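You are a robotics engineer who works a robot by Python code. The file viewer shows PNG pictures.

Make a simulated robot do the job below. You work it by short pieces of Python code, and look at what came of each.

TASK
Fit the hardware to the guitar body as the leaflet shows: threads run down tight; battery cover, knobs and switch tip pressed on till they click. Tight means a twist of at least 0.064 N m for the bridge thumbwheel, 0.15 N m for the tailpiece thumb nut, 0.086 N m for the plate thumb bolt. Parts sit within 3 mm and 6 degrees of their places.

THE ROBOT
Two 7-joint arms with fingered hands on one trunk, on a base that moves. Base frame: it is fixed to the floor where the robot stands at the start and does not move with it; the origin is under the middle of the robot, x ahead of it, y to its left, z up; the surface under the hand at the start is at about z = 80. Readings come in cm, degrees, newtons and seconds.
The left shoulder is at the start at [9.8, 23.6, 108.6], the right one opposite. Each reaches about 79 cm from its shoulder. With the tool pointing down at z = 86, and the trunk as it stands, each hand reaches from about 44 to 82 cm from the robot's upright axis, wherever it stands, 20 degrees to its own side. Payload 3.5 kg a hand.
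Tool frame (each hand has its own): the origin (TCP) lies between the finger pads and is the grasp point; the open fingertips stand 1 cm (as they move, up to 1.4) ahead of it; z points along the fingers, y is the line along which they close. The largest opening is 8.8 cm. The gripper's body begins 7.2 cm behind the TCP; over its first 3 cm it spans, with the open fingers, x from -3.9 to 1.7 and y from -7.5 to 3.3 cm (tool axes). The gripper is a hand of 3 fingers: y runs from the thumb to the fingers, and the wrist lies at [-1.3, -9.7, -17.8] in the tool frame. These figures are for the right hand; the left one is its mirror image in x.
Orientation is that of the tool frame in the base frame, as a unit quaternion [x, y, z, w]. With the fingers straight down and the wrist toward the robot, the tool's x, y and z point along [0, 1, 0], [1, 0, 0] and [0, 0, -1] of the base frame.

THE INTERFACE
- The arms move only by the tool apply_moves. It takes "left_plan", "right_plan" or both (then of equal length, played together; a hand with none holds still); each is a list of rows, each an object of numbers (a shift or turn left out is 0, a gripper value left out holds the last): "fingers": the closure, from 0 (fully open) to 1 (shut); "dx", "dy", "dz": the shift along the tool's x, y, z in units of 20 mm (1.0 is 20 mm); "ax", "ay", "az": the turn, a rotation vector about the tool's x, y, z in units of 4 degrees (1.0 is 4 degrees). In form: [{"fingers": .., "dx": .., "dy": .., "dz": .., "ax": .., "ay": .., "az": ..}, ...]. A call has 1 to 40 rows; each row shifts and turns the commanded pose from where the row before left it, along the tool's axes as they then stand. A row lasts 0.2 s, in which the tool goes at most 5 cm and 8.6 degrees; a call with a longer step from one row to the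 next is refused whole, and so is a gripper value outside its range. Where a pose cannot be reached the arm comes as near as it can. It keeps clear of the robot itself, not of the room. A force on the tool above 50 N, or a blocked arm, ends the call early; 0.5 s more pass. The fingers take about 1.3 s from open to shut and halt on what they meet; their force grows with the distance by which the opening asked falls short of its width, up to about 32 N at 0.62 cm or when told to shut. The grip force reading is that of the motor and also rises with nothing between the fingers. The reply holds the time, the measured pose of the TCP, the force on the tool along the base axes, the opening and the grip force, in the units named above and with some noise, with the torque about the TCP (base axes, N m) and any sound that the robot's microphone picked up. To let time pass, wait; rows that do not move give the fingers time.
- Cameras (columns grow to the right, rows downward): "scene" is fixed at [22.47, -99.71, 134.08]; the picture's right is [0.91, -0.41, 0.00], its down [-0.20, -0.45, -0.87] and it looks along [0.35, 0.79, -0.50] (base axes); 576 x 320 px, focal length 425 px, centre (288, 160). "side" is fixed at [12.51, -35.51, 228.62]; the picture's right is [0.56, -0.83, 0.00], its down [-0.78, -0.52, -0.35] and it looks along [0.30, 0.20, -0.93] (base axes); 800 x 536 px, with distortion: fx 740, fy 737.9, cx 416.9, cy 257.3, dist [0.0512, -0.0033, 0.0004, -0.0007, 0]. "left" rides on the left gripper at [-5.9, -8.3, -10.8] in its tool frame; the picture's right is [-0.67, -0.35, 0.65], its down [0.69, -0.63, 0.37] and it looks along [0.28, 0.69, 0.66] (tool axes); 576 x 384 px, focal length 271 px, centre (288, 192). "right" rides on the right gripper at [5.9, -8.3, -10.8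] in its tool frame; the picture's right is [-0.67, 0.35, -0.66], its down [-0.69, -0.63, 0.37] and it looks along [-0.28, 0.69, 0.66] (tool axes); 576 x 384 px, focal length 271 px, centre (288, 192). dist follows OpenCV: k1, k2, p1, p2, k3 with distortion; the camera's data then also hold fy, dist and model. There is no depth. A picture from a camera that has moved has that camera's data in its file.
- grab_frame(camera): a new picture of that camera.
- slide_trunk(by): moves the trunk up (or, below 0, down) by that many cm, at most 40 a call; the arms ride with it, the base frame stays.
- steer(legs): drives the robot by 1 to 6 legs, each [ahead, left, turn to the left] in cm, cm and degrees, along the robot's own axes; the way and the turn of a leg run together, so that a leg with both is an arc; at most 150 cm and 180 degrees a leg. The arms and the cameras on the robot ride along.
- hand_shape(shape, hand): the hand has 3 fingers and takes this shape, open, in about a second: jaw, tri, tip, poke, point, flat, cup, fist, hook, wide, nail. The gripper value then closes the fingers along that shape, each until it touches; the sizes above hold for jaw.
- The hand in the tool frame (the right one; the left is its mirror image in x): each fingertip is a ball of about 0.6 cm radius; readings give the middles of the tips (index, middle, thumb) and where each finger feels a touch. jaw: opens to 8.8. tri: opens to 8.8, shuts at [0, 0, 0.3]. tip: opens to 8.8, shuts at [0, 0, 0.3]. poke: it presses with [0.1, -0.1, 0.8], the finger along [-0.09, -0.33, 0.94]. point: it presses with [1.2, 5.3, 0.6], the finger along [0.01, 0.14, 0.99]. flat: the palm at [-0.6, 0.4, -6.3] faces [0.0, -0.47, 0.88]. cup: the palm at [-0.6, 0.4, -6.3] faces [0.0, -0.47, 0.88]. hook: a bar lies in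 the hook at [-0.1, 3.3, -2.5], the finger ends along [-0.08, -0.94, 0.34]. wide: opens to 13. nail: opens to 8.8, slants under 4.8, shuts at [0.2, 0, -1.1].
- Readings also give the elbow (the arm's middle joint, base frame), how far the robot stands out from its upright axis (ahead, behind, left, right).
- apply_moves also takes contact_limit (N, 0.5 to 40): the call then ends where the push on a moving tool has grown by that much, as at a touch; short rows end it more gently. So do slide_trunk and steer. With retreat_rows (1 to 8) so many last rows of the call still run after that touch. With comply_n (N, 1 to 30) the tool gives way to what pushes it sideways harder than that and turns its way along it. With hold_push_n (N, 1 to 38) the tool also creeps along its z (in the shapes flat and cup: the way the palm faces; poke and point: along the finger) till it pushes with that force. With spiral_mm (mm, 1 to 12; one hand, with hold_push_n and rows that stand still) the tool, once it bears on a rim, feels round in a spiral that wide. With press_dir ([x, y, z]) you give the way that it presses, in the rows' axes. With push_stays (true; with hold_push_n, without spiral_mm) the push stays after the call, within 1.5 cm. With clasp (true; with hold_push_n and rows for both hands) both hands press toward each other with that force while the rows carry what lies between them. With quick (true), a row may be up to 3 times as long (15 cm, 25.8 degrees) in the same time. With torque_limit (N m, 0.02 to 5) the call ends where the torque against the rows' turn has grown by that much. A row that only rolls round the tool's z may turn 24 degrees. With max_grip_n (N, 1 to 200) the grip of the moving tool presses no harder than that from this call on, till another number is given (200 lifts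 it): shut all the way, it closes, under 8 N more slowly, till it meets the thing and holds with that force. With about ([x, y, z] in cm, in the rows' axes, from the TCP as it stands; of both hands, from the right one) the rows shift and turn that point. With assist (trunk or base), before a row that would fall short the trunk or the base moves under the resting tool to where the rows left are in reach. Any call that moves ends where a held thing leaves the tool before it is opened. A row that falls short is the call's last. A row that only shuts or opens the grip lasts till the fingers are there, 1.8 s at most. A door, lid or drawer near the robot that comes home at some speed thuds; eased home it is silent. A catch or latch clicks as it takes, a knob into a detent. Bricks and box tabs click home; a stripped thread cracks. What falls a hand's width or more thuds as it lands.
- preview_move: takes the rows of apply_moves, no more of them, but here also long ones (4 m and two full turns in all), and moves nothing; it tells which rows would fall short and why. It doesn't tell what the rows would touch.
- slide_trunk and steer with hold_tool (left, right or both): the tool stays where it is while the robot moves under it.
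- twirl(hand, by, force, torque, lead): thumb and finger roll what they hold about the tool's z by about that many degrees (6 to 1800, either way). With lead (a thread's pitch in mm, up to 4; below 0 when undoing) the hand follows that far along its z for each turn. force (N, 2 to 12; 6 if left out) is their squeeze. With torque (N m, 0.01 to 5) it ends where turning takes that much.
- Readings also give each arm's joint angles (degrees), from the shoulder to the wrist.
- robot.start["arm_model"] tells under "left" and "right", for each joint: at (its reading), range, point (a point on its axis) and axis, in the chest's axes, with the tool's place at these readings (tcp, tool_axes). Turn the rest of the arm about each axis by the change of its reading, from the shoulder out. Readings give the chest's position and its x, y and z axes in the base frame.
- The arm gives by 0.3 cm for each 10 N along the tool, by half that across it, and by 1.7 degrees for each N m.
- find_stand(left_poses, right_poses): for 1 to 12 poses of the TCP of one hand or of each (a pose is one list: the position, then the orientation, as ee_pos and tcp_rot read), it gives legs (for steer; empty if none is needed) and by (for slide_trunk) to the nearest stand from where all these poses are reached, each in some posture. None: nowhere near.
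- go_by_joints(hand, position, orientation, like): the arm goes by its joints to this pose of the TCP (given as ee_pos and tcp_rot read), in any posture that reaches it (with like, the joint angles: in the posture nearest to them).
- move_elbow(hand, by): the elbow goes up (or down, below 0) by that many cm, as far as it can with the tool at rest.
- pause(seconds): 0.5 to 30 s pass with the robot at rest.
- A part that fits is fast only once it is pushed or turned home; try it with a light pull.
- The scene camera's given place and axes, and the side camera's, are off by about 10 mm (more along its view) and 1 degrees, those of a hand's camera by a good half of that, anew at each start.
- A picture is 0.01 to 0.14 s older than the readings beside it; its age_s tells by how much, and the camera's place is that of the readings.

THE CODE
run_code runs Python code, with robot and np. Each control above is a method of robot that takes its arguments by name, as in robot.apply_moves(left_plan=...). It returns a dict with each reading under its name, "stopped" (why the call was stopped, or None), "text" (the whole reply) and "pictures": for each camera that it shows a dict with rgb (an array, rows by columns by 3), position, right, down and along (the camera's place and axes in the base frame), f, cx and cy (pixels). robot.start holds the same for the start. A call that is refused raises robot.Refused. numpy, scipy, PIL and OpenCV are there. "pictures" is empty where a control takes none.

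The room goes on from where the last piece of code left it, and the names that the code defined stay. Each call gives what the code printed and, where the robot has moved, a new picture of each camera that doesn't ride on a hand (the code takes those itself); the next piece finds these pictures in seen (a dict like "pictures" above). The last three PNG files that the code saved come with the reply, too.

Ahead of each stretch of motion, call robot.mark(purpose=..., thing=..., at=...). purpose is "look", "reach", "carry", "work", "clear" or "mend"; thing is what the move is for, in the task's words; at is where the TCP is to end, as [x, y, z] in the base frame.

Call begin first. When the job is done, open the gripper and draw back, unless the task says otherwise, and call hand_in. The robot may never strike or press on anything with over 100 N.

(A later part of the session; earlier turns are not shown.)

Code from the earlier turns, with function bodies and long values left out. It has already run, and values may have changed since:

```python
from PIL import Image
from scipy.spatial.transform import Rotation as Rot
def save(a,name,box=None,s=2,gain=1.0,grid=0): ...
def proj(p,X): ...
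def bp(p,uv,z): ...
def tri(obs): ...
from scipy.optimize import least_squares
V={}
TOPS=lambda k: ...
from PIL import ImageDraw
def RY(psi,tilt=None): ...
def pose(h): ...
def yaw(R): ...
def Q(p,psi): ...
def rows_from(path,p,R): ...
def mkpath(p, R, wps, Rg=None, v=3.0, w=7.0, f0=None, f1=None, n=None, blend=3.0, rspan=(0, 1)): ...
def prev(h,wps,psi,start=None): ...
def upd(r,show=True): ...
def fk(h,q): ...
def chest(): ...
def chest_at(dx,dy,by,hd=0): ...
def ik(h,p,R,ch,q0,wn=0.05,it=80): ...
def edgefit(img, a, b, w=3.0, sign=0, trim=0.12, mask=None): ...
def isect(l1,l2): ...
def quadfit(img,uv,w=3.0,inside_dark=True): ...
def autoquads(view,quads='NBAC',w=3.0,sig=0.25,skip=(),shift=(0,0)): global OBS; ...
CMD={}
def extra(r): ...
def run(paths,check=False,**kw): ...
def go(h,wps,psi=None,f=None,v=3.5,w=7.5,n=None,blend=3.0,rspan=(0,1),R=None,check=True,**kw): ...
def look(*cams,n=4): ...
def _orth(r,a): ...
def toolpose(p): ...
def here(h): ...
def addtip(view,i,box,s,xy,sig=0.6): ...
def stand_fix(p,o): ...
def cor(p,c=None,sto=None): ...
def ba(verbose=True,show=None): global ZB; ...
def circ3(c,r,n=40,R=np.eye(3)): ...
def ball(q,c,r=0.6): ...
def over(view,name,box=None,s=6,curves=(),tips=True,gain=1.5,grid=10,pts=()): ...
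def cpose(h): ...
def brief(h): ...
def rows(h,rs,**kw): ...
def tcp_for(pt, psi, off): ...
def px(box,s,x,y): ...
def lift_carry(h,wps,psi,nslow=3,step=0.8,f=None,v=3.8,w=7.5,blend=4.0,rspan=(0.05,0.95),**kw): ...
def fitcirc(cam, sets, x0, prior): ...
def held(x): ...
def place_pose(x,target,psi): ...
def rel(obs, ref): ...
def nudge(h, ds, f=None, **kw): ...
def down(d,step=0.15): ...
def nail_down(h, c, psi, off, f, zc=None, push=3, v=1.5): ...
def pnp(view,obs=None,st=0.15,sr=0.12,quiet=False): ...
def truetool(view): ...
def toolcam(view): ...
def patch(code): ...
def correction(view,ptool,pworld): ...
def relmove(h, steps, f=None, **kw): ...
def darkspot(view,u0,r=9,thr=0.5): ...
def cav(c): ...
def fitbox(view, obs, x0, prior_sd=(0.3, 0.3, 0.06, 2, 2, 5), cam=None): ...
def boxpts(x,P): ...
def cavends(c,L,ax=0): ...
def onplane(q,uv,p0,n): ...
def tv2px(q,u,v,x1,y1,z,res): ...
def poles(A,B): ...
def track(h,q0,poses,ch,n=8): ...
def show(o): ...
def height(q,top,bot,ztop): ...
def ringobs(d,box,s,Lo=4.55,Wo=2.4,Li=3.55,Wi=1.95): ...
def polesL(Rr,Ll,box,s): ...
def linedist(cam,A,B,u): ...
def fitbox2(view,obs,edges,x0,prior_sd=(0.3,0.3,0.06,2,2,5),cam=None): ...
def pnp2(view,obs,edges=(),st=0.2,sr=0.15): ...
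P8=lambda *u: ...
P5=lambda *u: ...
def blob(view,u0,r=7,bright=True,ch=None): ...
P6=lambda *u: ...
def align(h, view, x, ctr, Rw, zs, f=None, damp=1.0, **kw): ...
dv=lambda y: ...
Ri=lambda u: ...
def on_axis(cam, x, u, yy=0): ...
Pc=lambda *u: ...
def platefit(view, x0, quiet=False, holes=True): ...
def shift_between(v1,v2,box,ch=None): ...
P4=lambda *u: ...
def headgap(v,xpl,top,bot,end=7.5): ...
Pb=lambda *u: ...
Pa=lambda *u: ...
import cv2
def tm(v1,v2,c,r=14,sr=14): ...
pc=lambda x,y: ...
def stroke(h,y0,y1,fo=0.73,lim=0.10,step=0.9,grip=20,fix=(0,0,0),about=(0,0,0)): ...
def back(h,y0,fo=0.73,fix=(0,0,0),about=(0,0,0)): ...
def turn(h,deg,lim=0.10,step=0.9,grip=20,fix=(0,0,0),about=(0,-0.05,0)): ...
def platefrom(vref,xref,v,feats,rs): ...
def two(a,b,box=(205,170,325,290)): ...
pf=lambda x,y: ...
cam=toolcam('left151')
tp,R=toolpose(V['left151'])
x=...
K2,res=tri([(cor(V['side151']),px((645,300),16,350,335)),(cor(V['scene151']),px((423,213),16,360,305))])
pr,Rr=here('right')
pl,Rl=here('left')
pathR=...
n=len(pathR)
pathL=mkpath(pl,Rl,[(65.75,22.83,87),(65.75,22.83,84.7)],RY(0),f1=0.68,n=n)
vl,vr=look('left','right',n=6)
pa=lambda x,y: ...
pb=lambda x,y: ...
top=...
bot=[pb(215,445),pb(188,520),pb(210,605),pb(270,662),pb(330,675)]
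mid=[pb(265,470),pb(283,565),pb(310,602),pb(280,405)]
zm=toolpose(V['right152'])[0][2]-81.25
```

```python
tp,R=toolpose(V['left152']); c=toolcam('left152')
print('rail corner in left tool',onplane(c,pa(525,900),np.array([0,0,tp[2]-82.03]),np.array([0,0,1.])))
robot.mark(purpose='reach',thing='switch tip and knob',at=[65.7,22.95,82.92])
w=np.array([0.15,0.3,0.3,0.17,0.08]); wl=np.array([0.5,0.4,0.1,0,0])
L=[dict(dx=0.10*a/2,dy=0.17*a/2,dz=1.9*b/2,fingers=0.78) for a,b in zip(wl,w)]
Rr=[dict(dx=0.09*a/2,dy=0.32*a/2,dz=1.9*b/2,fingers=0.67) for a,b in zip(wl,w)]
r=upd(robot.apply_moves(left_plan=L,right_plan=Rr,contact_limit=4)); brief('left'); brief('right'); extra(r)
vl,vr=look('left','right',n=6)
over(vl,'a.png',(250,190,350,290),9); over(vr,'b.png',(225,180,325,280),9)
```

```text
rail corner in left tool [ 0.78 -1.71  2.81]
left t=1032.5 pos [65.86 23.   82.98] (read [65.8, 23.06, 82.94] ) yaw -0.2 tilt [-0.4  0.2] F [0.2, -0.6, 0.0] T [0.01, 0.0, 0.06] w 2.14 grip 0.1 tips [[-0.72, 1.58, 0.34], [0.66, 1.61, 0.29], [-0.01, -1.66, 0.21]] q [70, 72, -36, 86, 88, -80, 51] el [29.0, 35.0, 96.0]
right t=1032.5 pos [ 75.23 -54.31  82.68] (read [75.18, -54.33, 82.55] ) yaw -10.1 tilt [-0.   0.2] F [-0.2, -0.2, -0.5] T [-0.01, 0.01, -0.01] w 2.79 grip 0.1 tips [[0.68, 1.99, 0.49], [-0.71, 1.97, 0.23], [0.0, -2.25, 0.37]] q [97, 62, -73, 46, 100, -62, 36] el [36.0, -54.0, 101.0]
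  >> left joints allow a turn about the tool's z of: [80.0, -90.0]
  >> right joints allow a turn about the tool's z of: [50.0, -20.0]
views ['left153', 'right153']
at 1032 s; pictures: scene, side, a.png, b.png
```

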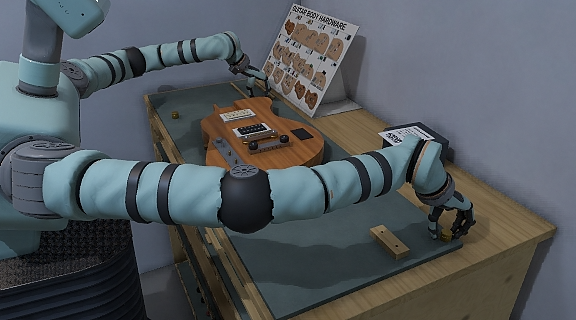

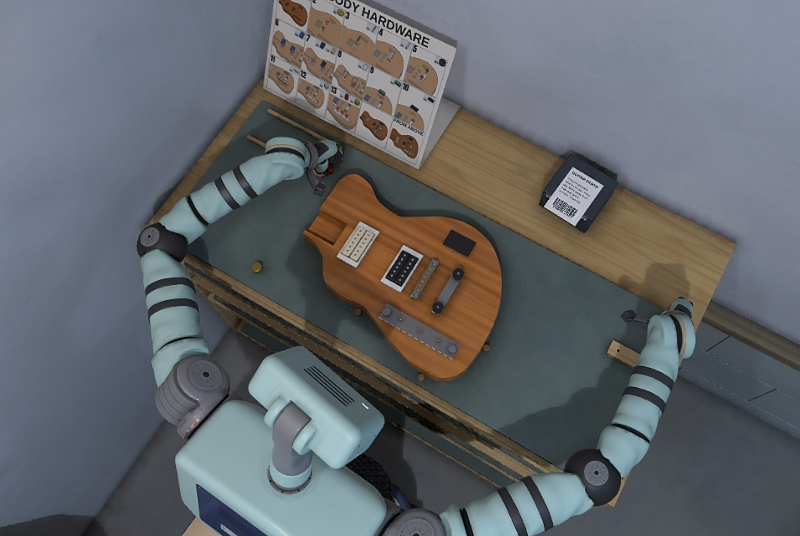

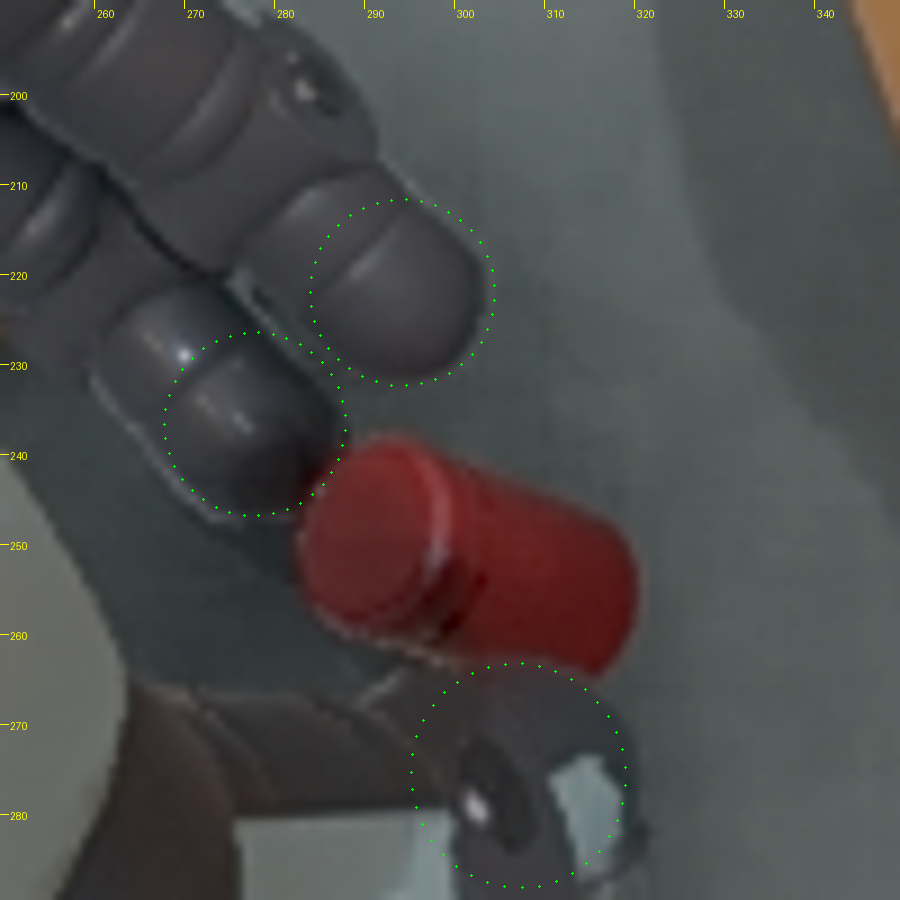

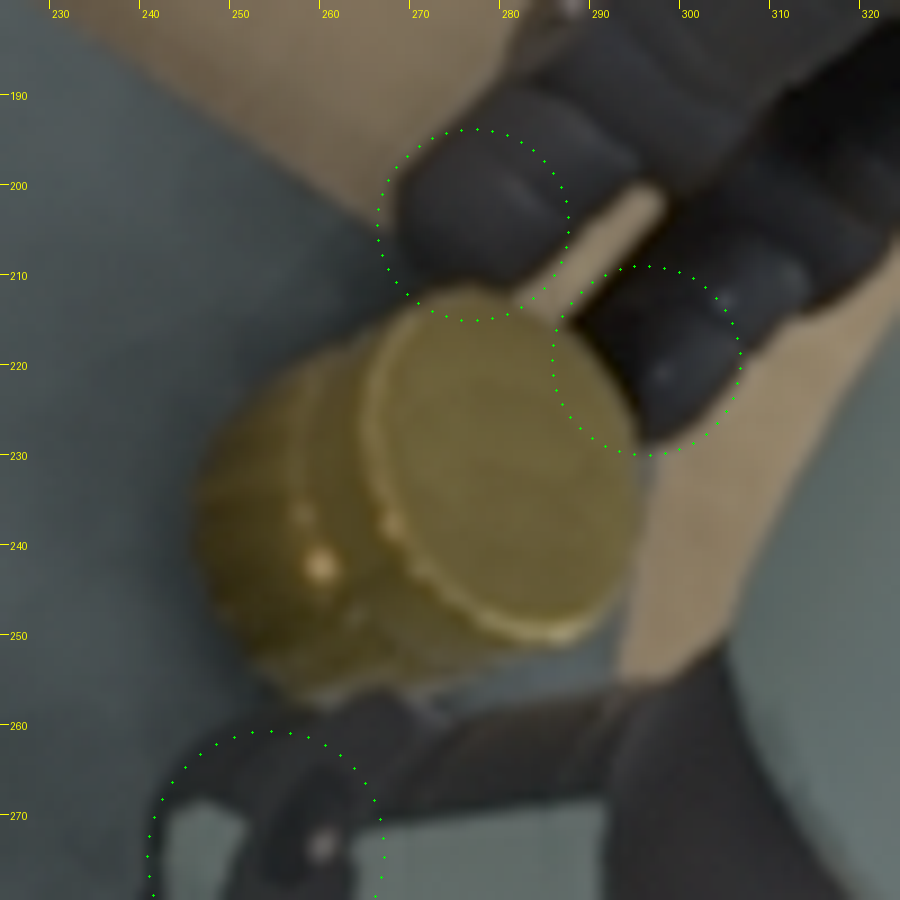

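```python
pa=lambda x,y:px((250,190),9,x,y); pb=lambda x,y:px((225,180),9,x,y)
top=[pa(298,545),pa(325,470),pa(385,435),pa(425,455),pa(444,520),pa(425,595),pa(380,635),pa(325,615)]
bot=[pa(615,525),pa(638,590),pa(625,645),pa(598,675)]
zm=toolpose(V['left153'])[0][2]-81.25
xt=fitcirc(toolcam('left153'),[(top,0.59,0),(bot,0.58,1.94)],[0,0,zm-2,0,0],lambda x:np.r_[(x[2]+1.94-zm)/0.08,x[3]/0.4,x[4]/0.4])
print(zm)
top=[pb(368,420),pb(385,345),pb(425,295),pb(480,285),pb(550,320),pb(615,400),pb(645,500),pb(620,595),pb(560,637),pb(490,622),pb(420,572),pb(392,522)]
bot=[pb(240,410),pb(197,490),pb(195,560),pb(240,650),pb(295,702)]
zm=toolpose(V['right153'])[0][2]-81.25
xk=fitcirc(toolcam('right153'),[(top,1.0,0),(bot,1.02,1.66)],[0,0,zm-1.7,0,0],lambda x:np.r_[(x[2]+1.66-zm)/0.08,x[3]/0.4,x[4]/0.4])
print(zm)
```

```text
[-0.05 -0.05 -0.2  -0.12 -0.27] [0.03 0.04 0.06 0.35 0.35] rms 0.68
1.732649879667477
[ 0.11  0.14 -0.34  0.47 -0.39] [0.02 0.03 0.04 0.34 0.35] rms 1.03
1.4327220183720044
at 1032 s; pictures: none, as the robot has not moved
```

```python
r=upd(robot.apply_moves(left_plan=[dict(dx=-0.015),dict(fingers=1.0),{},{}],right_plan=[dict(dx=0.045,dy=0.085),dict(fingers=1.0),{},{}],max_grip_n=7)); brief('left'); brief('right'); extra(r)
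vl,vr=look('left','right',n=6)
over(vl,'a.png',(250,190,350,290),9); over(vr,'b.png',(225,180,325,280),9)
```

```text
left t=1034.1 pos [65.79 22.95 82.92] (read [65.8, 22.98, 82.94] ) yaw -0.3 tilt [-0.3  0.1] F [-0.7, -0.1, 0.0] T [0.0, 0.0, -0.01] w 0.43 grip 4.7 tips [[-0.73, 0.72, 0.31], [0.73, 0.57, 0.41], [-0.07, -1.11, 0.18]] q [70, 72, -37, 87, 88, -80, 52] el [29.0, 35.0, 96.0]
right t=1034.1 pos [ 75.32 -54.23  82.8 ] (read [75.37, -54.16, 82.71] ) yaw -10.3 tilt [0.1 0.3] F [0.1, 0.0, 0.0] T [-0.01, -0.03, -0.01] w 1.33 grip 6.7 tips [[0.78, 1.14, 0.42], [-0.79, 1.31, 0.33], [-0.02, -1.39, 0.25]] q [97, 62, -73, 45, 100, -62, 36] el [36.0, -54.0, 102.0]
  >> left_mean force: [-0.07, 0.17, 0.18]
  >> left_touch: [[-0.34, 0.43, 0.35], [0.37, 0.32, 0.28], [-0.01, -0.64, 0.16]]
  >> right_mean force: [0.04, 0.36, 0.01]
  >> right_touch: [[0.53, 0.82, 0.35], [-0.59, 0.82, 0.31], [-0.11, -0.97, 0.16]]
  >> left joints allow a turn about the tool's z of: [80.0, -90.0]
  >> right joints allow a turn about the tool's z of: [50.0, -20.0]
views ['left154', 'right154']
at 1034 s; pictures: scene, side, a.png, b.png
```

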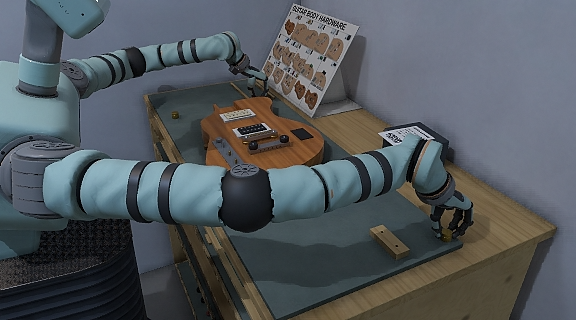

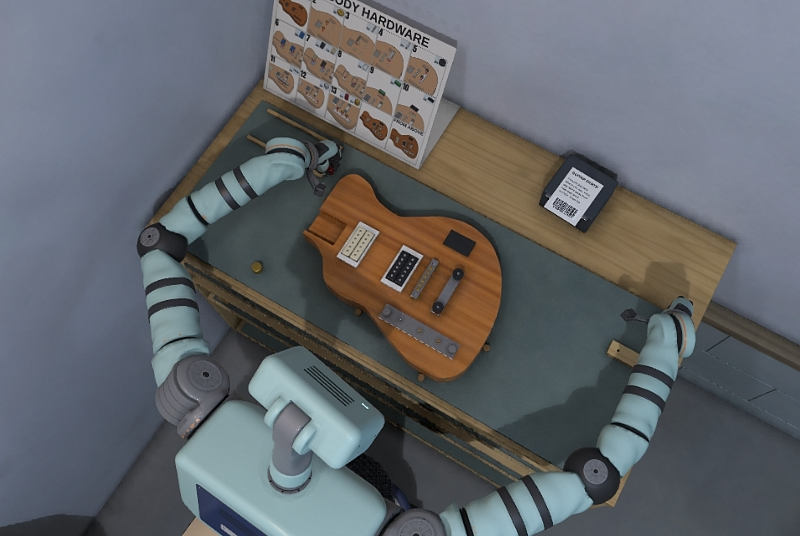

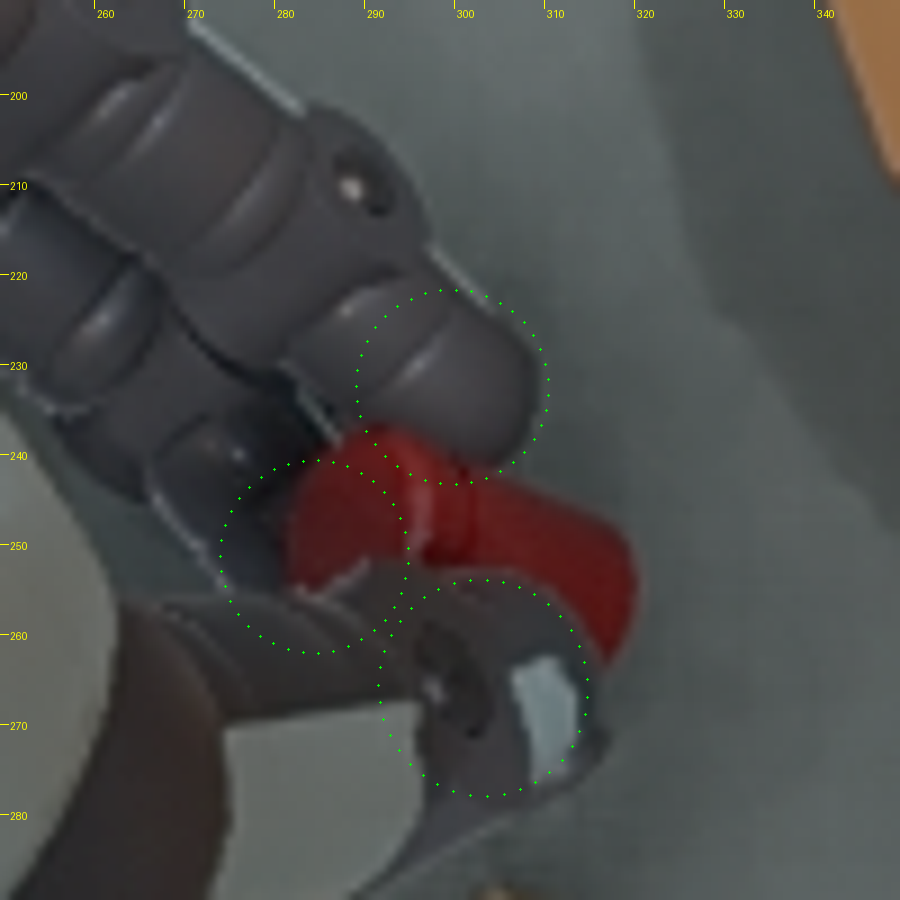

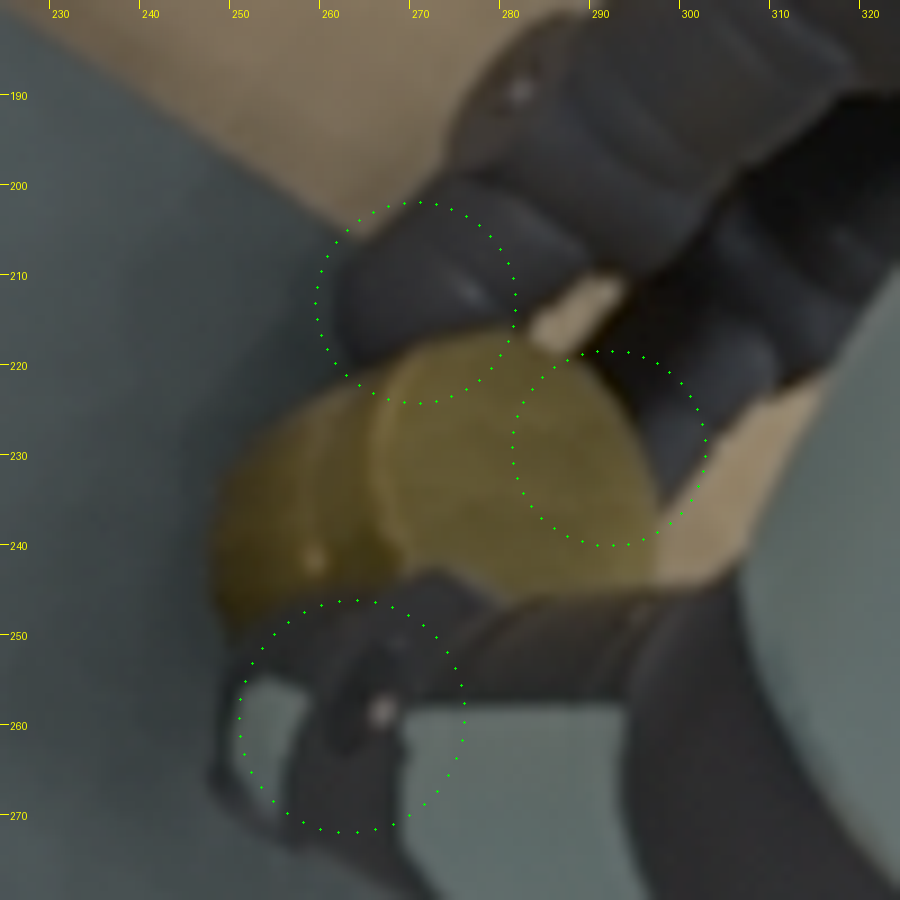

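```python
robot.mark(purpose='carry',thing='switch tip',at=[44.76,-9.93,89.4])
pr,Rr=here('right'); pl,Rl=here('left')
def liftpath(p,R,wps,Rg,n=None,ns=2,st=0.8,v=3.6,blend=3.0):
    path=[(p+[0,0,st*(i+1)],R,None) for i in range(ns)]
    return path+mkpath(path[-1][0],R,wps,Rg,v=v,n=n,blend=blend,rspan=(0.1,0.9))
pathL=liftpath(pl,Rl,[(pl[0]-0.3,pl[1]-0.3,91.5),(45.6,-8.5,91.5),(44.76,-9.93,90.6),(44.76,-9.93,89.45)],RY(-20))
n=len(pathL)-2
pathR=liftpath(pr,Rr,[(pr[0]-1,pr[1]+1,88),(58,-37,91.5)],RY(5),n=n)
run({'left':pathL,'right':pathR},True)
vl,vr=look('left','right',n=6)
save(V[vl],'a.png',None,2,1.4,50); save(V[vl],'b.png',(270,205,370,305),9,1.6,10)
```

```text
left t=1038.9 pos [ 44.94 -10.05  89.33] (read [44.99, -10.08, 89.26] ) yaw -19.8 tilt [0.3 0.1] F [-1.1, 0.1, 0.0] T [0.02, -0.01, -0.03] w 0.47 grip 7.0 tips [[-0.73, 0.72, 0.31], [0.73, 0.39, 0.32], [-0.17, -1.1, 0.27]] q [102, 52, -59, 131, 101, -113, 116] el [39.0, 22.0, 103.0]
right t=1038.9 pos [ 58.11 -37.07  91.29] (read [58.11, -37.04, 91.22] ) yaw 5.1 tilt [-0.1 -0.3] F [0.4, 0.4, -0.8] T [0.02, 0.01, 0.02] w 1.42 grip 7.4 tips [[0.74, 1.08, 0.3], [-0.7, 1.29, 0.29], [-0.1, -1.47, 0.18]] q [108, 84, -75, 112, 98, -79, 76] el [29.0, -60.0, 108.0]
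  >> left_touch: [[-0.49, 0.43, 0.36], [0.26, 0.2, 0.53], [-0.19, -0.53, 0.19]]
  >> right_touch: [[0.43, 0.83, 0.3], [-0.58, 1.02, 0.2], [-0.1, -0.95, 0.17]]
  >> left joints allow a turn about the tool's z of: [120.0, -90.0]
  >> right joints allow a turn about the tool's z of: [110.0, -100.0]
views ['left155', 'right155']
at 1039 s; pictures: scene, side, a.png, b.png
```

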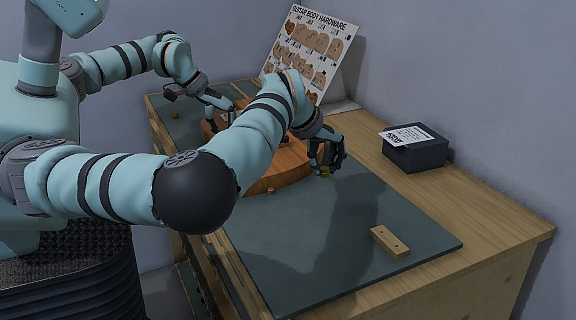

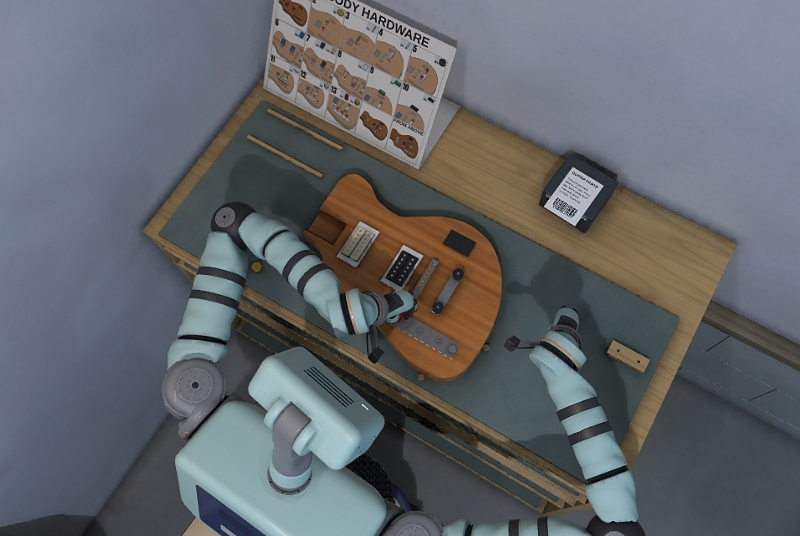

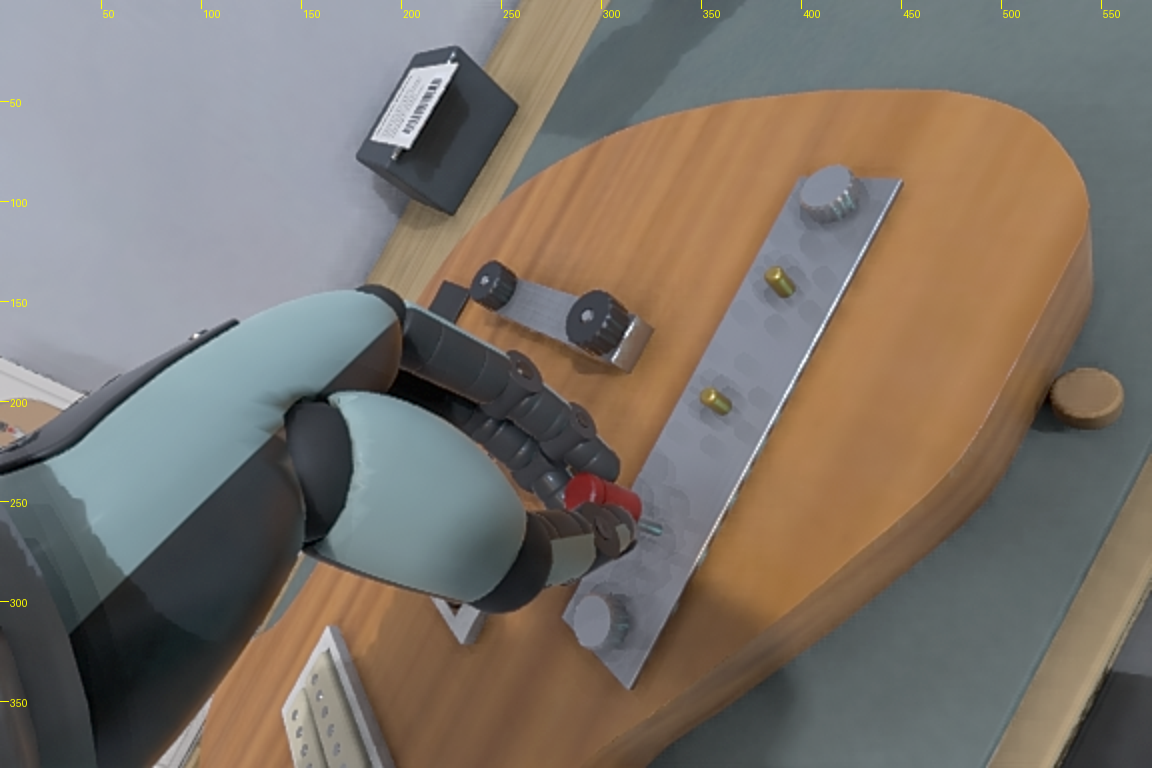

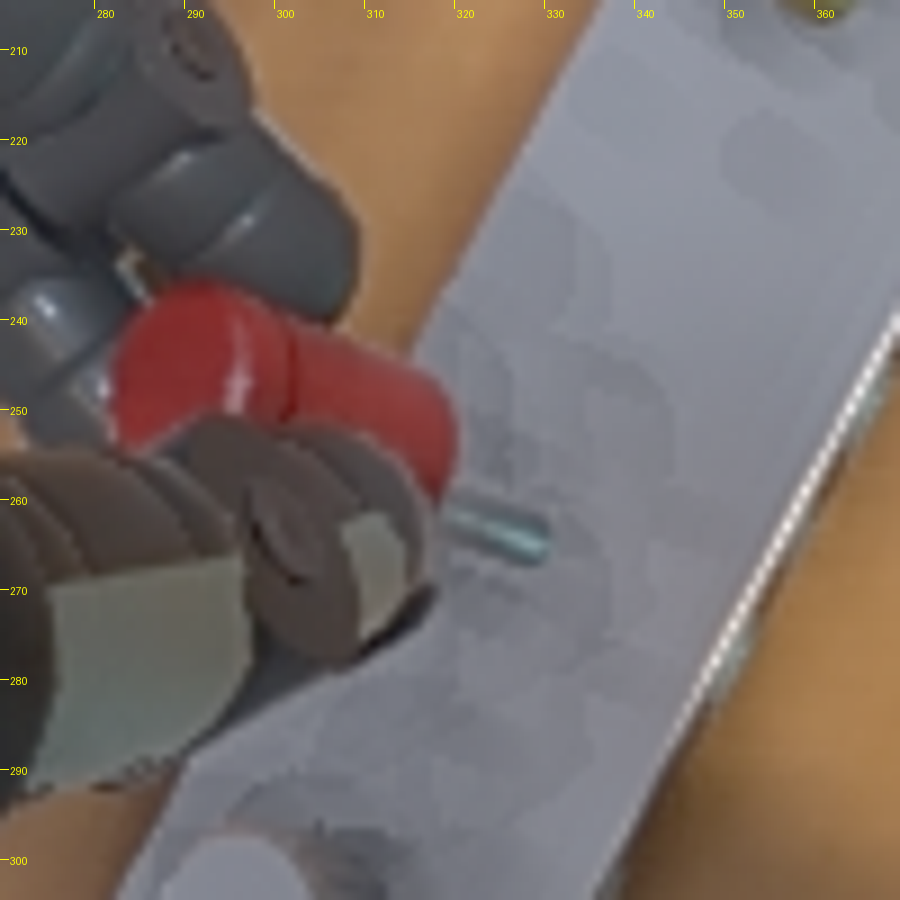

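```python
save(V['left155'],'a.png',(365,70,465,170),9,1.5,10); save(V['left155'],'b.png',(265,275,345,355),10,1.5,10); save(V['left155'],'c.png',(330,165,410,245),10,1.5,10)
```

```text
at 1039 s; pictures: a.png, b.png, c.png
```

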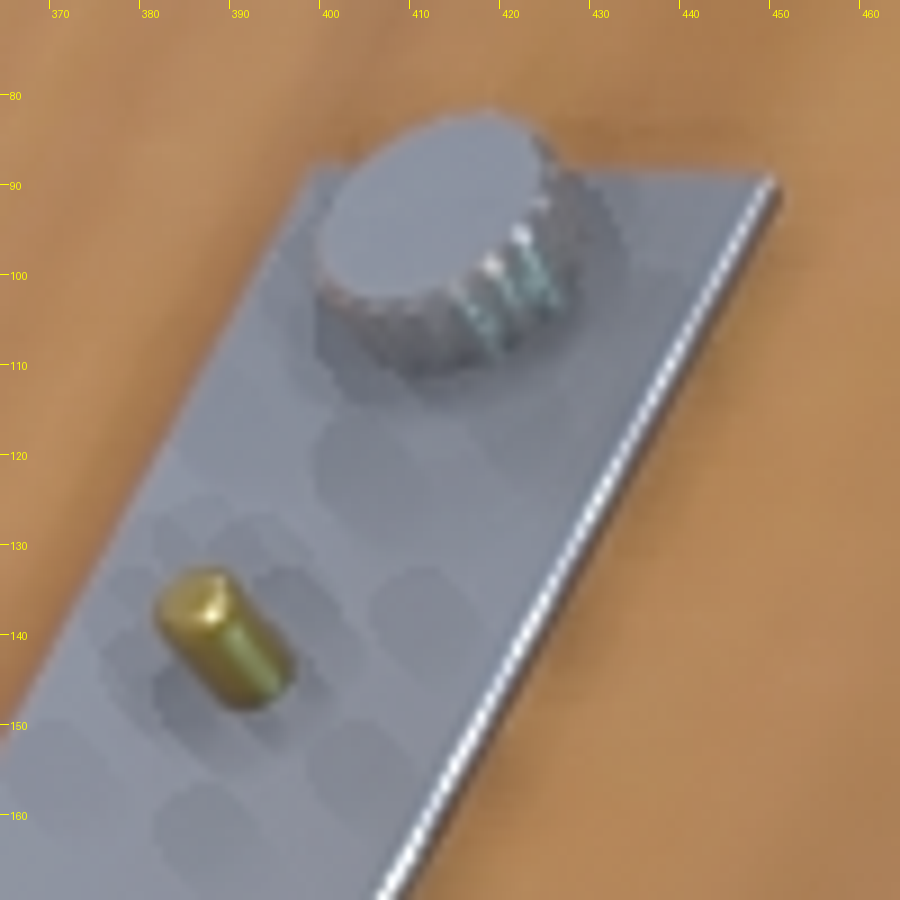

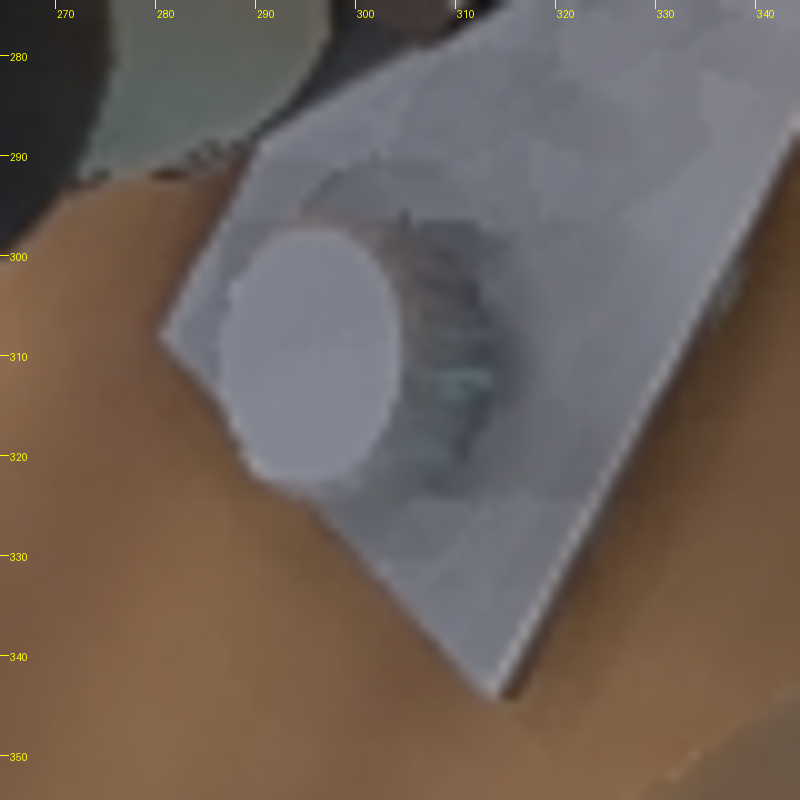

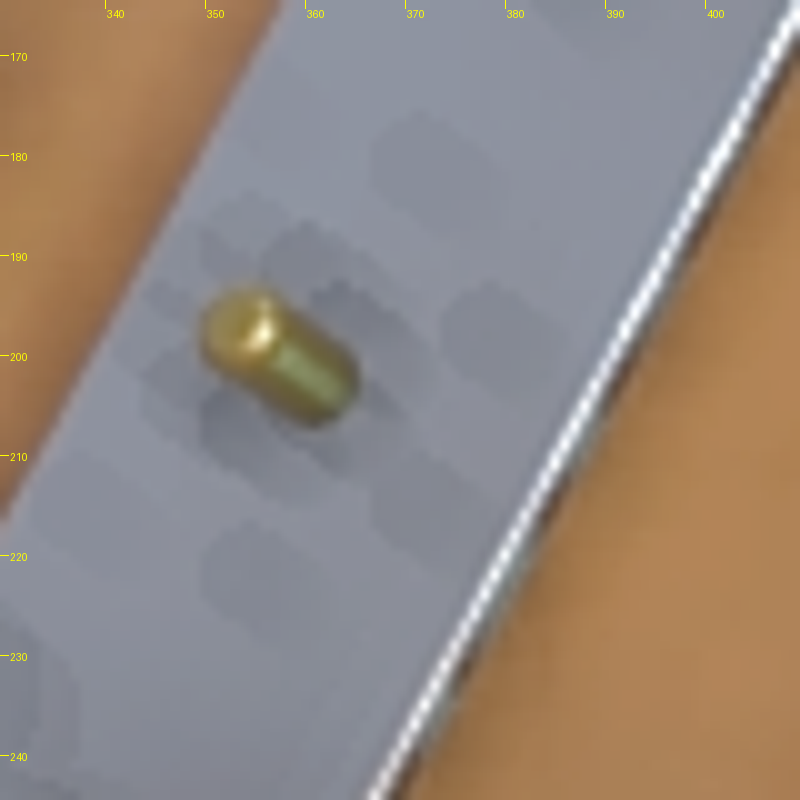

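```python
pa=lambda x,y:px((365,70),9,x,y); pb=lambda x,y:px((265,275),10,x,y); pc=lambda x,y:px((330,165),10,x,y); pd=lambda x,y:px((270,205),9,x,y)
obs=[((-8.5,1.7,0),pa(315,160)),((-8.5,-1.7,0),pa(773,174)),((8.5,1.7,0),pb(158,338)),((8.5,-1.7,0),pb(497,700)),((4.2,0,0),pd(526,539)),((-0.2,0,0),pc(318,386)),((-4.4,0,0),pa(255,672)),((-0.2,0,-0.9),pc(242,326)),((-4.4,0,-0.9),pa(197,603))]
ed=[((-8,1.7,0),(8,1.7,0),u) for u in [pa(130,505),pc(150,250),pd(500,185),pb(215,235)]]+[((-8,-1.7,0),(8,-1.7,0),u) for u in [pa(540,610),pc(560,450),pd(800,505),pb(620,460)]]
x155=fitbox2('left155',obs,ed,[-3.9,1.6,3.55,0,0,-23],(0.4,0.4,0.1,0.7,0.7,2))
print('lever top, base',boxpts(x155,[(4.2,0,-1.42),(4.2,0,0)]))
top=[pd(112,400),pd(120,345),pd(160,295),pd(200,280),pd(236,315),pd(243,365),pd(238,400),pd(122,445)]
bot=[pd(430,375),pd(455,410),pd(458,450),pd(443,492)]
xt=fitcirc(toolcam('left155'),[(top,0.59,0),(bot,0.58,1.94)],[0,0,-0.2,0,0],lambda x:np.r_[(x[2]+0.24)/0.05,x[3]/4,x[4]/4])
print('bottom',xt[:3]+Rot.from_rotvec(np.radians([xt[3],xt[4],0])).as_matrix()[:,2]*1.94)
```

```text
fit [ -3.8    1.54   3.56   0.51  -0.32 -23.01] sd [0.01 0.02 0.02 0.4  0.24 0.16] res [-0.5  0.3  0.2 -0.5  0.1 -0.4 -0.6  0.2  0.4 -0.2  0.1 -0.5 -0.2  0.1  0.6  0.4  0.3  0.7  0.4  0.3  0.   0.2  0.1 -0.3 -0.1 -0. ]
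lever top, base [array([ 0.08, -0.09,  2.16]), array([ 0.07, -0.1 ,  3.58])]
[-0.01  0.14 -0.2   4.35 -3.73] [0.03 0.04 0.04 0.93 0.68] rms 0.77
bottom [-0.14 -0.01  1.73]
at 1039 s; pictures: none, as the robot has not moved
```

```python
rs=[dict(ax=-3.3/4*k,ay=2.9/4*k,dx=0.22/2*k,dy=-0.08/2*k,dz=0.2/2*k) for k in(0.3,0.4,0.3)]
rows('left',rs,about=[-0.14,-0.01,1.73])
v=look('left',n=6)
save(V[v],'a.png',(270,205,370,305),9,1.5,10)
feats=[(-7.5,0,-0.4),(-8.5,-1.7,0),(-4.4,0,-0.45),(-0.2,0,-0.45),(7.5,0,-0.4),(8.5,-1.7,0)]
def platefrom(vref,xref,v,feats,rs,sr=22):
    P0=np.array(boxpts(xref,feats)); U0=proj(toolcam(vref),P0)
    # start from the hand's reported motion
    p0,R0=toolpose(V[vref]); p1,R1=toolpose(V[v])
    c=R1.T@(p0+R0@xref[:3]-p1); rv=np.degrees(Rot.from_matrix(R1.T@R0@Rot.from_rotvec(np.radians(xref[3:])).as_matrix()).as_rotvec()); xg=np.r_[c,rv]
    a=V[vref]['rgb'].astype(np.float32); b=V[v]['rgb'].astype(np.float32); x=xg.copy()
    for it in range(2):
        U=[];Q=[]
        for fpt,r in zip(feats,rs):
            sq=[np.array(fpt)+d for d in[(1,1,0),(1,-1,0),(-1,-1,0),(-1,1,0)]]
            H=cv2.getPerspectiveTransform(proj(toolcam(vref),boxpts(xref,sq)).astype(np.float32),proj(toolcam(v),boxpts(x,sq)).astype(np.float32))
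            aw=cv2.warpPerspective(a,H,(a.shape[1],a.shape[0]),flags=cv2.INTER_CUBIC)
            u=proj(toolcam(v),boxpts(x,[fpt]))[0]; V['_t']={'rgb':aw}
            d,q=tm('_t',v,u,r=r,sr=8 if it==0 else 3); U.append(u+d); Q.append(round(q,2))
        U=np.array(U)
        s=least_squares(lambda y:np.r_[(proj(toolcam(v),boxpts(y,feats))-U).ravel()/0.3,(y[3:5]-xg[3:5])/0.4],x); x=s.x
    del V['_t']
    print(v,Q,'guess',xg,'fit',x,(s.fun*0.3).round(1)); return x
x156=platefrom('left155',x155,v,feats,[17,7,11,11,15,7])
print('lever top, base',boxpts(x156,[(4.2,0,-1.42),(4.2,0,0)]))
```

```text
left t=1040.0 pos [44.87 -9.82 89.15] (read [44.89, -9.75, 89.15] ) yaw -19.8 tilt [4.2 1.7] F [0.6, -0.5, -0.7] T [-0.03, -0.04, 0.04] w 0.58 grip 5.0 tips [[-0.73, 0.72, 0.31], [0.73, 0.39, 0.32], [-0.05, -1.02, 0.21]] q [104, 52, -61, 133, 98, -115, 119] el [39.0, 22.0, 103.0]
  >> left_touch: [[-0.54, 0.34, 0.34], [0.42, 0.15, 0.37], [-0.21, -0.69, 0.22]]
  >> right_touch: [[0.56, 0.81, 0.3], [-0.46, 1.0, 0.2], [-0.11, -0.99, 0.22]]
  >> left joints allow a turn about the tool's z of: [130.0, -80.0]
views ['left156']
left156 [0.97, 0.98, 0.95, 0.96, 0.96, 0.99] guess [ -4.15   1.5    3.26   4.21  -2.49 -22.97] fit [ -4.21   1.49   3.25   4.05  -2.23 -22.94] [ 0.  -0.1 -0.2 -0.2  0.1  0.2  0.3  0.2  0.   0.1 -0.2 -0.2 -0.1  0.2]
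lever top, base [array([-0.27, -0.06,  1.93]), array([-0.34, -0.15,  3.35])]
at 1040 s; pictures: scene, side, a.png
```

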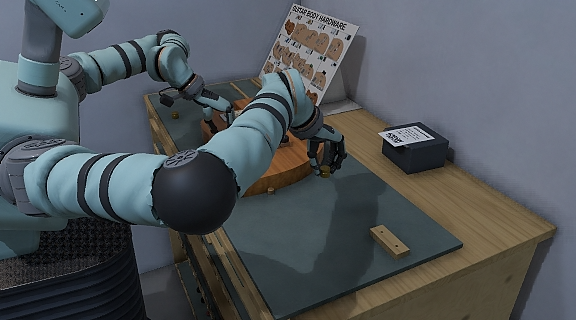

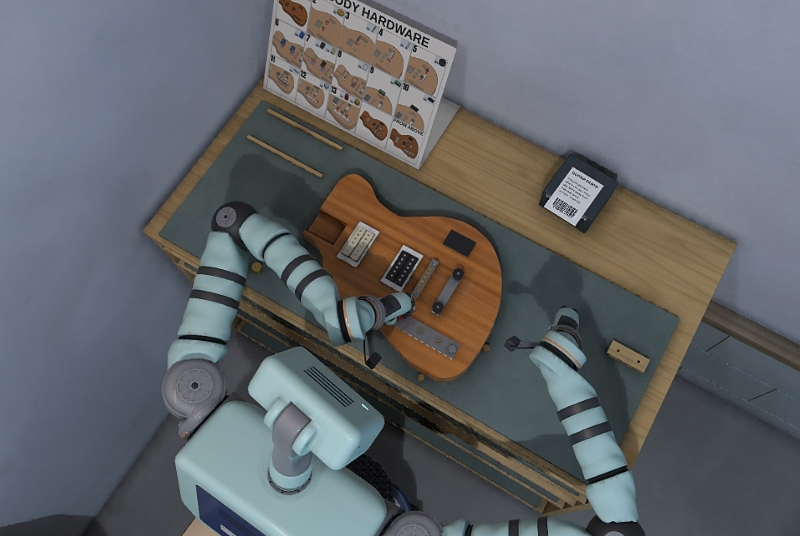

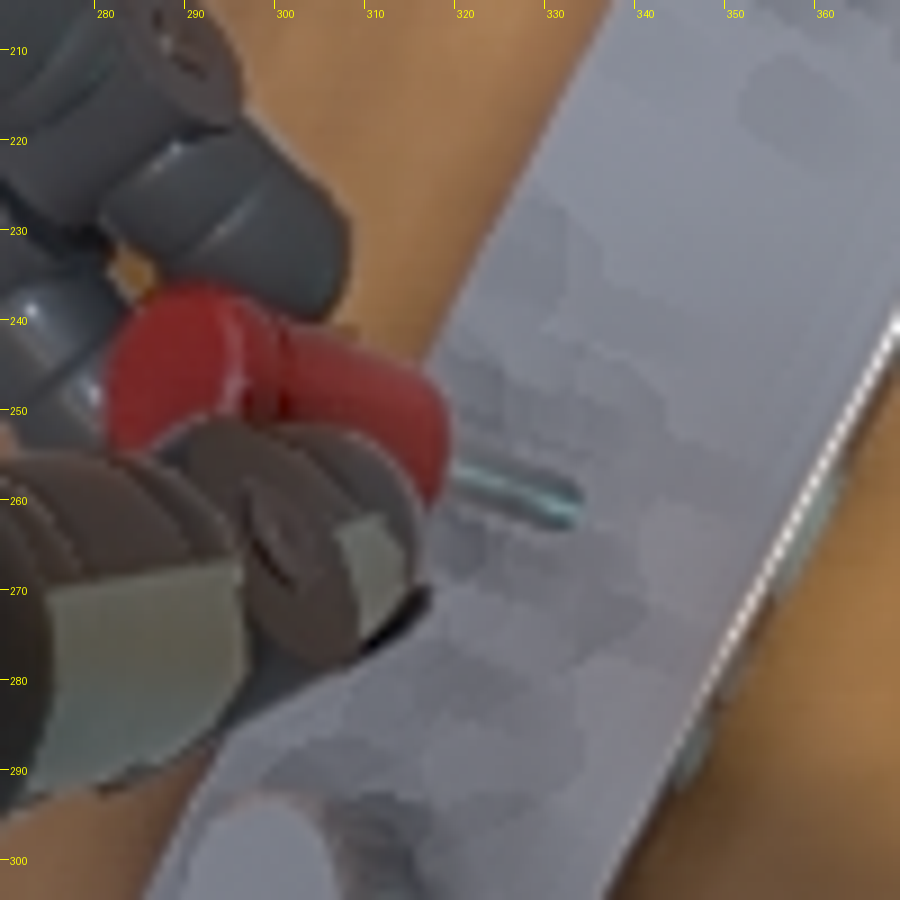

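```python
top=[pd(104,400),pd(115,342),pd(152,297),pd(198,280),pd(226,310),pd(239,365),pd(234,400),pd(114,445)]
bot=[pd(420,372),pd(445,408),pd(450,450),pd(436,495)]
cam=toolcam('left156')
xt=fitcirc(cam,[(top,0.59,0),(bot,0.58,1.94)],[0,0,-0.2,0,0],lambda x:np.r_[(x[2]+0.24)/0.05,x[3]/4,x[4]/4])
ax=Rot.from_rotvec(np.radians([xt[3],xt[4],0])).as_matrix()[:,2]; B=xt[:3]+ax*1.94; print('bottom',B)
lt,lb=boxpts(x156,[(4.2,0,-1.42),(4.2,0,0)])
print('lever top off axis',lt-(B+ax*((lt-B)@ax)),'gap',(lt-B)@ax)
def overt(v,name,box,s,curves,gain=1.5):
    save(V[v],name,box,s,gain,10); im=Image.open(name); d=ImageDraw.Draw(im); cam=toolcam(v)
    for c,col in curves:
        for u in proj(cam,np.array(c)):
            X,Y=(u+0.5-box[:2])*s; d.ellipse([X-1.2,Y-1.2,X+1.2,Y+1.2],fill=col)
    im.save(name)
def ring(c,ax,r,n=40):
    e1=np.cross(ax,[0,1,0]); e1/=np.linalg.norm(e1); e2=np.cross(ax,e1)
    return [c+r*(np.cos(a)*e1+np.sin(a)*e2) for a in np.linspace(0,6.28,n)]
pn=(lb-lt)/1.42
overt('left156','a.png',(275,225,345,275),13,[(ring(xt[:3],ax,0.59),'yellow'),(ring(B,ax,0.58),'yellow'),([B+ax*t for t in np.linspace(0,1.7,18)],'yellow'),(ring(lt,pn,0.2,20),'cyan'),(ring(lb,pn,0.2,20),'cyan')])
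```

```text
[ 0.02  0.15 -0.22  3.64 -3.29] [0.03 0.04 0.04 0.91 0.66] rms 0.62
bottom [-0.09  0.02  1.71]
lever top off axis [-0.16 -0.07 -0.01] gap 0.23443758702716616
at 1040 s; pictures: a.png
```

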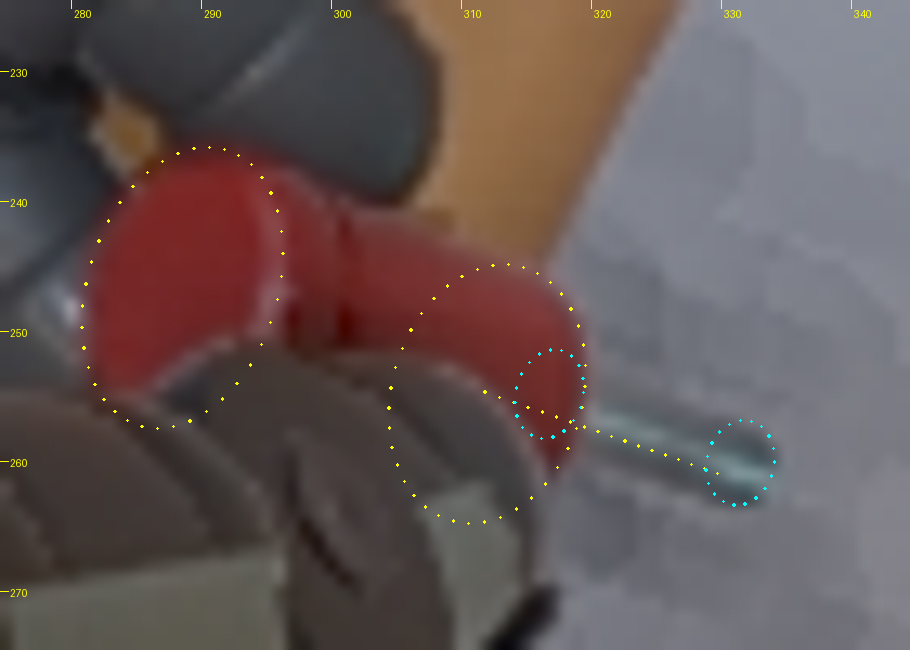

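```python
robot.mark(purpose='carry',thing='switch tip',at=[44.78,-9.95,87.7])
def along(h,d,n,ax,**kw):
    return [dict(dx=float(ax[0]*d/2),dy=float(ax[1]*d/2),dz=float(ax[2]*d/2)) for i in range(n)]
rs=[dict(dx=-0.13/2,dy=-0.055/2)]+along('left',0.12,12,pn)
rows('left',rs,contact_limit=2.5)
v=look('left',n=6)
x157=platefrom('left155',x155,v,feats,[17,7,11,11,15,7])
lt,lb=boxpts(x157,[(4.2,0,-1.42),(4.2,0,0)]); print(lt,lb)
overt(v,'a.png',(275,225,345,275),13,[(ring(xt[:3],ax,0.59),'yellow'),(ring(B,ax,0.58),'yellow'),([B+ax*t for t in np.linspace(0,1.7,18)],'yellow'),(ring(lt,pn,0.2,20),'cyan'),(ring(lb,pn,0.2,20),'cyan')])
```

```text
left t=1041.9 pos [ 44.85 -10.    88.77] (read [44.74, -9.93, 88.78] ) yaw -19.9 tilt [4.3 1.9] F [-0.6, 0.1, 1.3] T [0.0, 0.01, 0.02] w 0.47 grip 6.9 tips [[-0.79, 0.71, 0.26], [0.73, 0.39, 0.32], [0.0, -1.03, 0.14]] q [103, 51, -62, 133, 98, -115, 119] el [39.0, 22.0, 103.0]
  >> left_touch: [[-0.44, 0.36, 0.2], [0.37, 0.24, 0.45], [0.01, -0.62, 0.2]]
  >> right_touch: [[0.44, 0.8, 0.26], [-0.6, 0.87, 0.17], [0.03, -0.99, 0.17]]
  >> left joints allow a turn about the tool's z of: [130.0, -80.0]
  >> stopped in row 7 (left hand): the force on the tool changed by as much as was asked; the commanded pose now lies on the row's line, as far along as the tool got
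views ['left157']
left157 [0.96, 0.98, 0.94, 0.93, 0.94, 0.98] guess [ -3.97   1.48   2.88   4.31  -2.65 -23.03] fit [ -4.01   1.56   2.82   4.08  -2.42 -23.09] [ 0.2  0.  -0.4 -0.3  0.2  0.1  0.3  0.2  0.   0.1 -0.2 -0.1 -0.2  0.2]
[-0.08 -0.01  1.52] [-0.15 -0.1   2.93]
at 1042 s; pictures: scene, side, a.png
```

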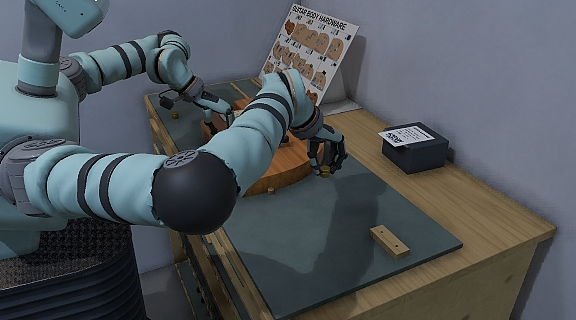

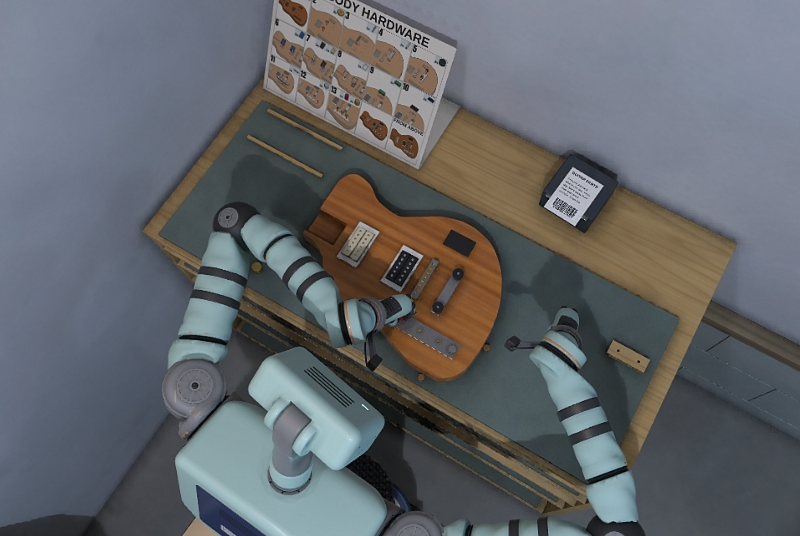

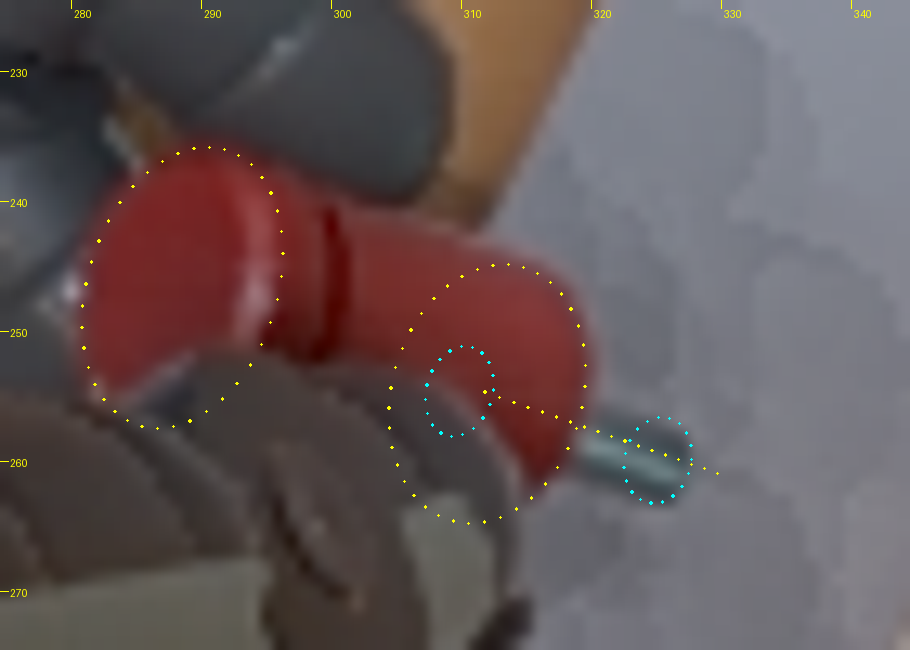

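```python
vs=look('scene','side',n=8)
c=proj(cor(V[vs[0]]),[[44.76,-9.93,87.2]])[0]; print(c)
save(V[vs[0]],'b.png',(int(c[0])-30,int(c[1])-30,int(c[0])+30,int(c[1])+20),14,1.6,10)
c=proj(cor(V[vs[1]]),[[44.76,-9.93,87.2]])[0]; print(c)
save(V[vs[1]],'c.png',(int(c[0])-30,int(c[1])-25,int(c[0])+30,int(c[1])+25),14,1.6,10)
W=Image.new('RGB',(1500,1200))
for i,k in enumerate(['left153','left155','left156','left157']):
    save(V[k],'a.png',(275,230,335,275),12.5,1.7,10); W.paste(Image.open('a.png'),(750*(i%2),600*(i//2)))
W.save('a.png')
```

```text
views ['scene158', 'side158']
[222.41 141.43]
[399.82 318.59]
at 1042 s; pictures: b.png, c.png, a.png
```

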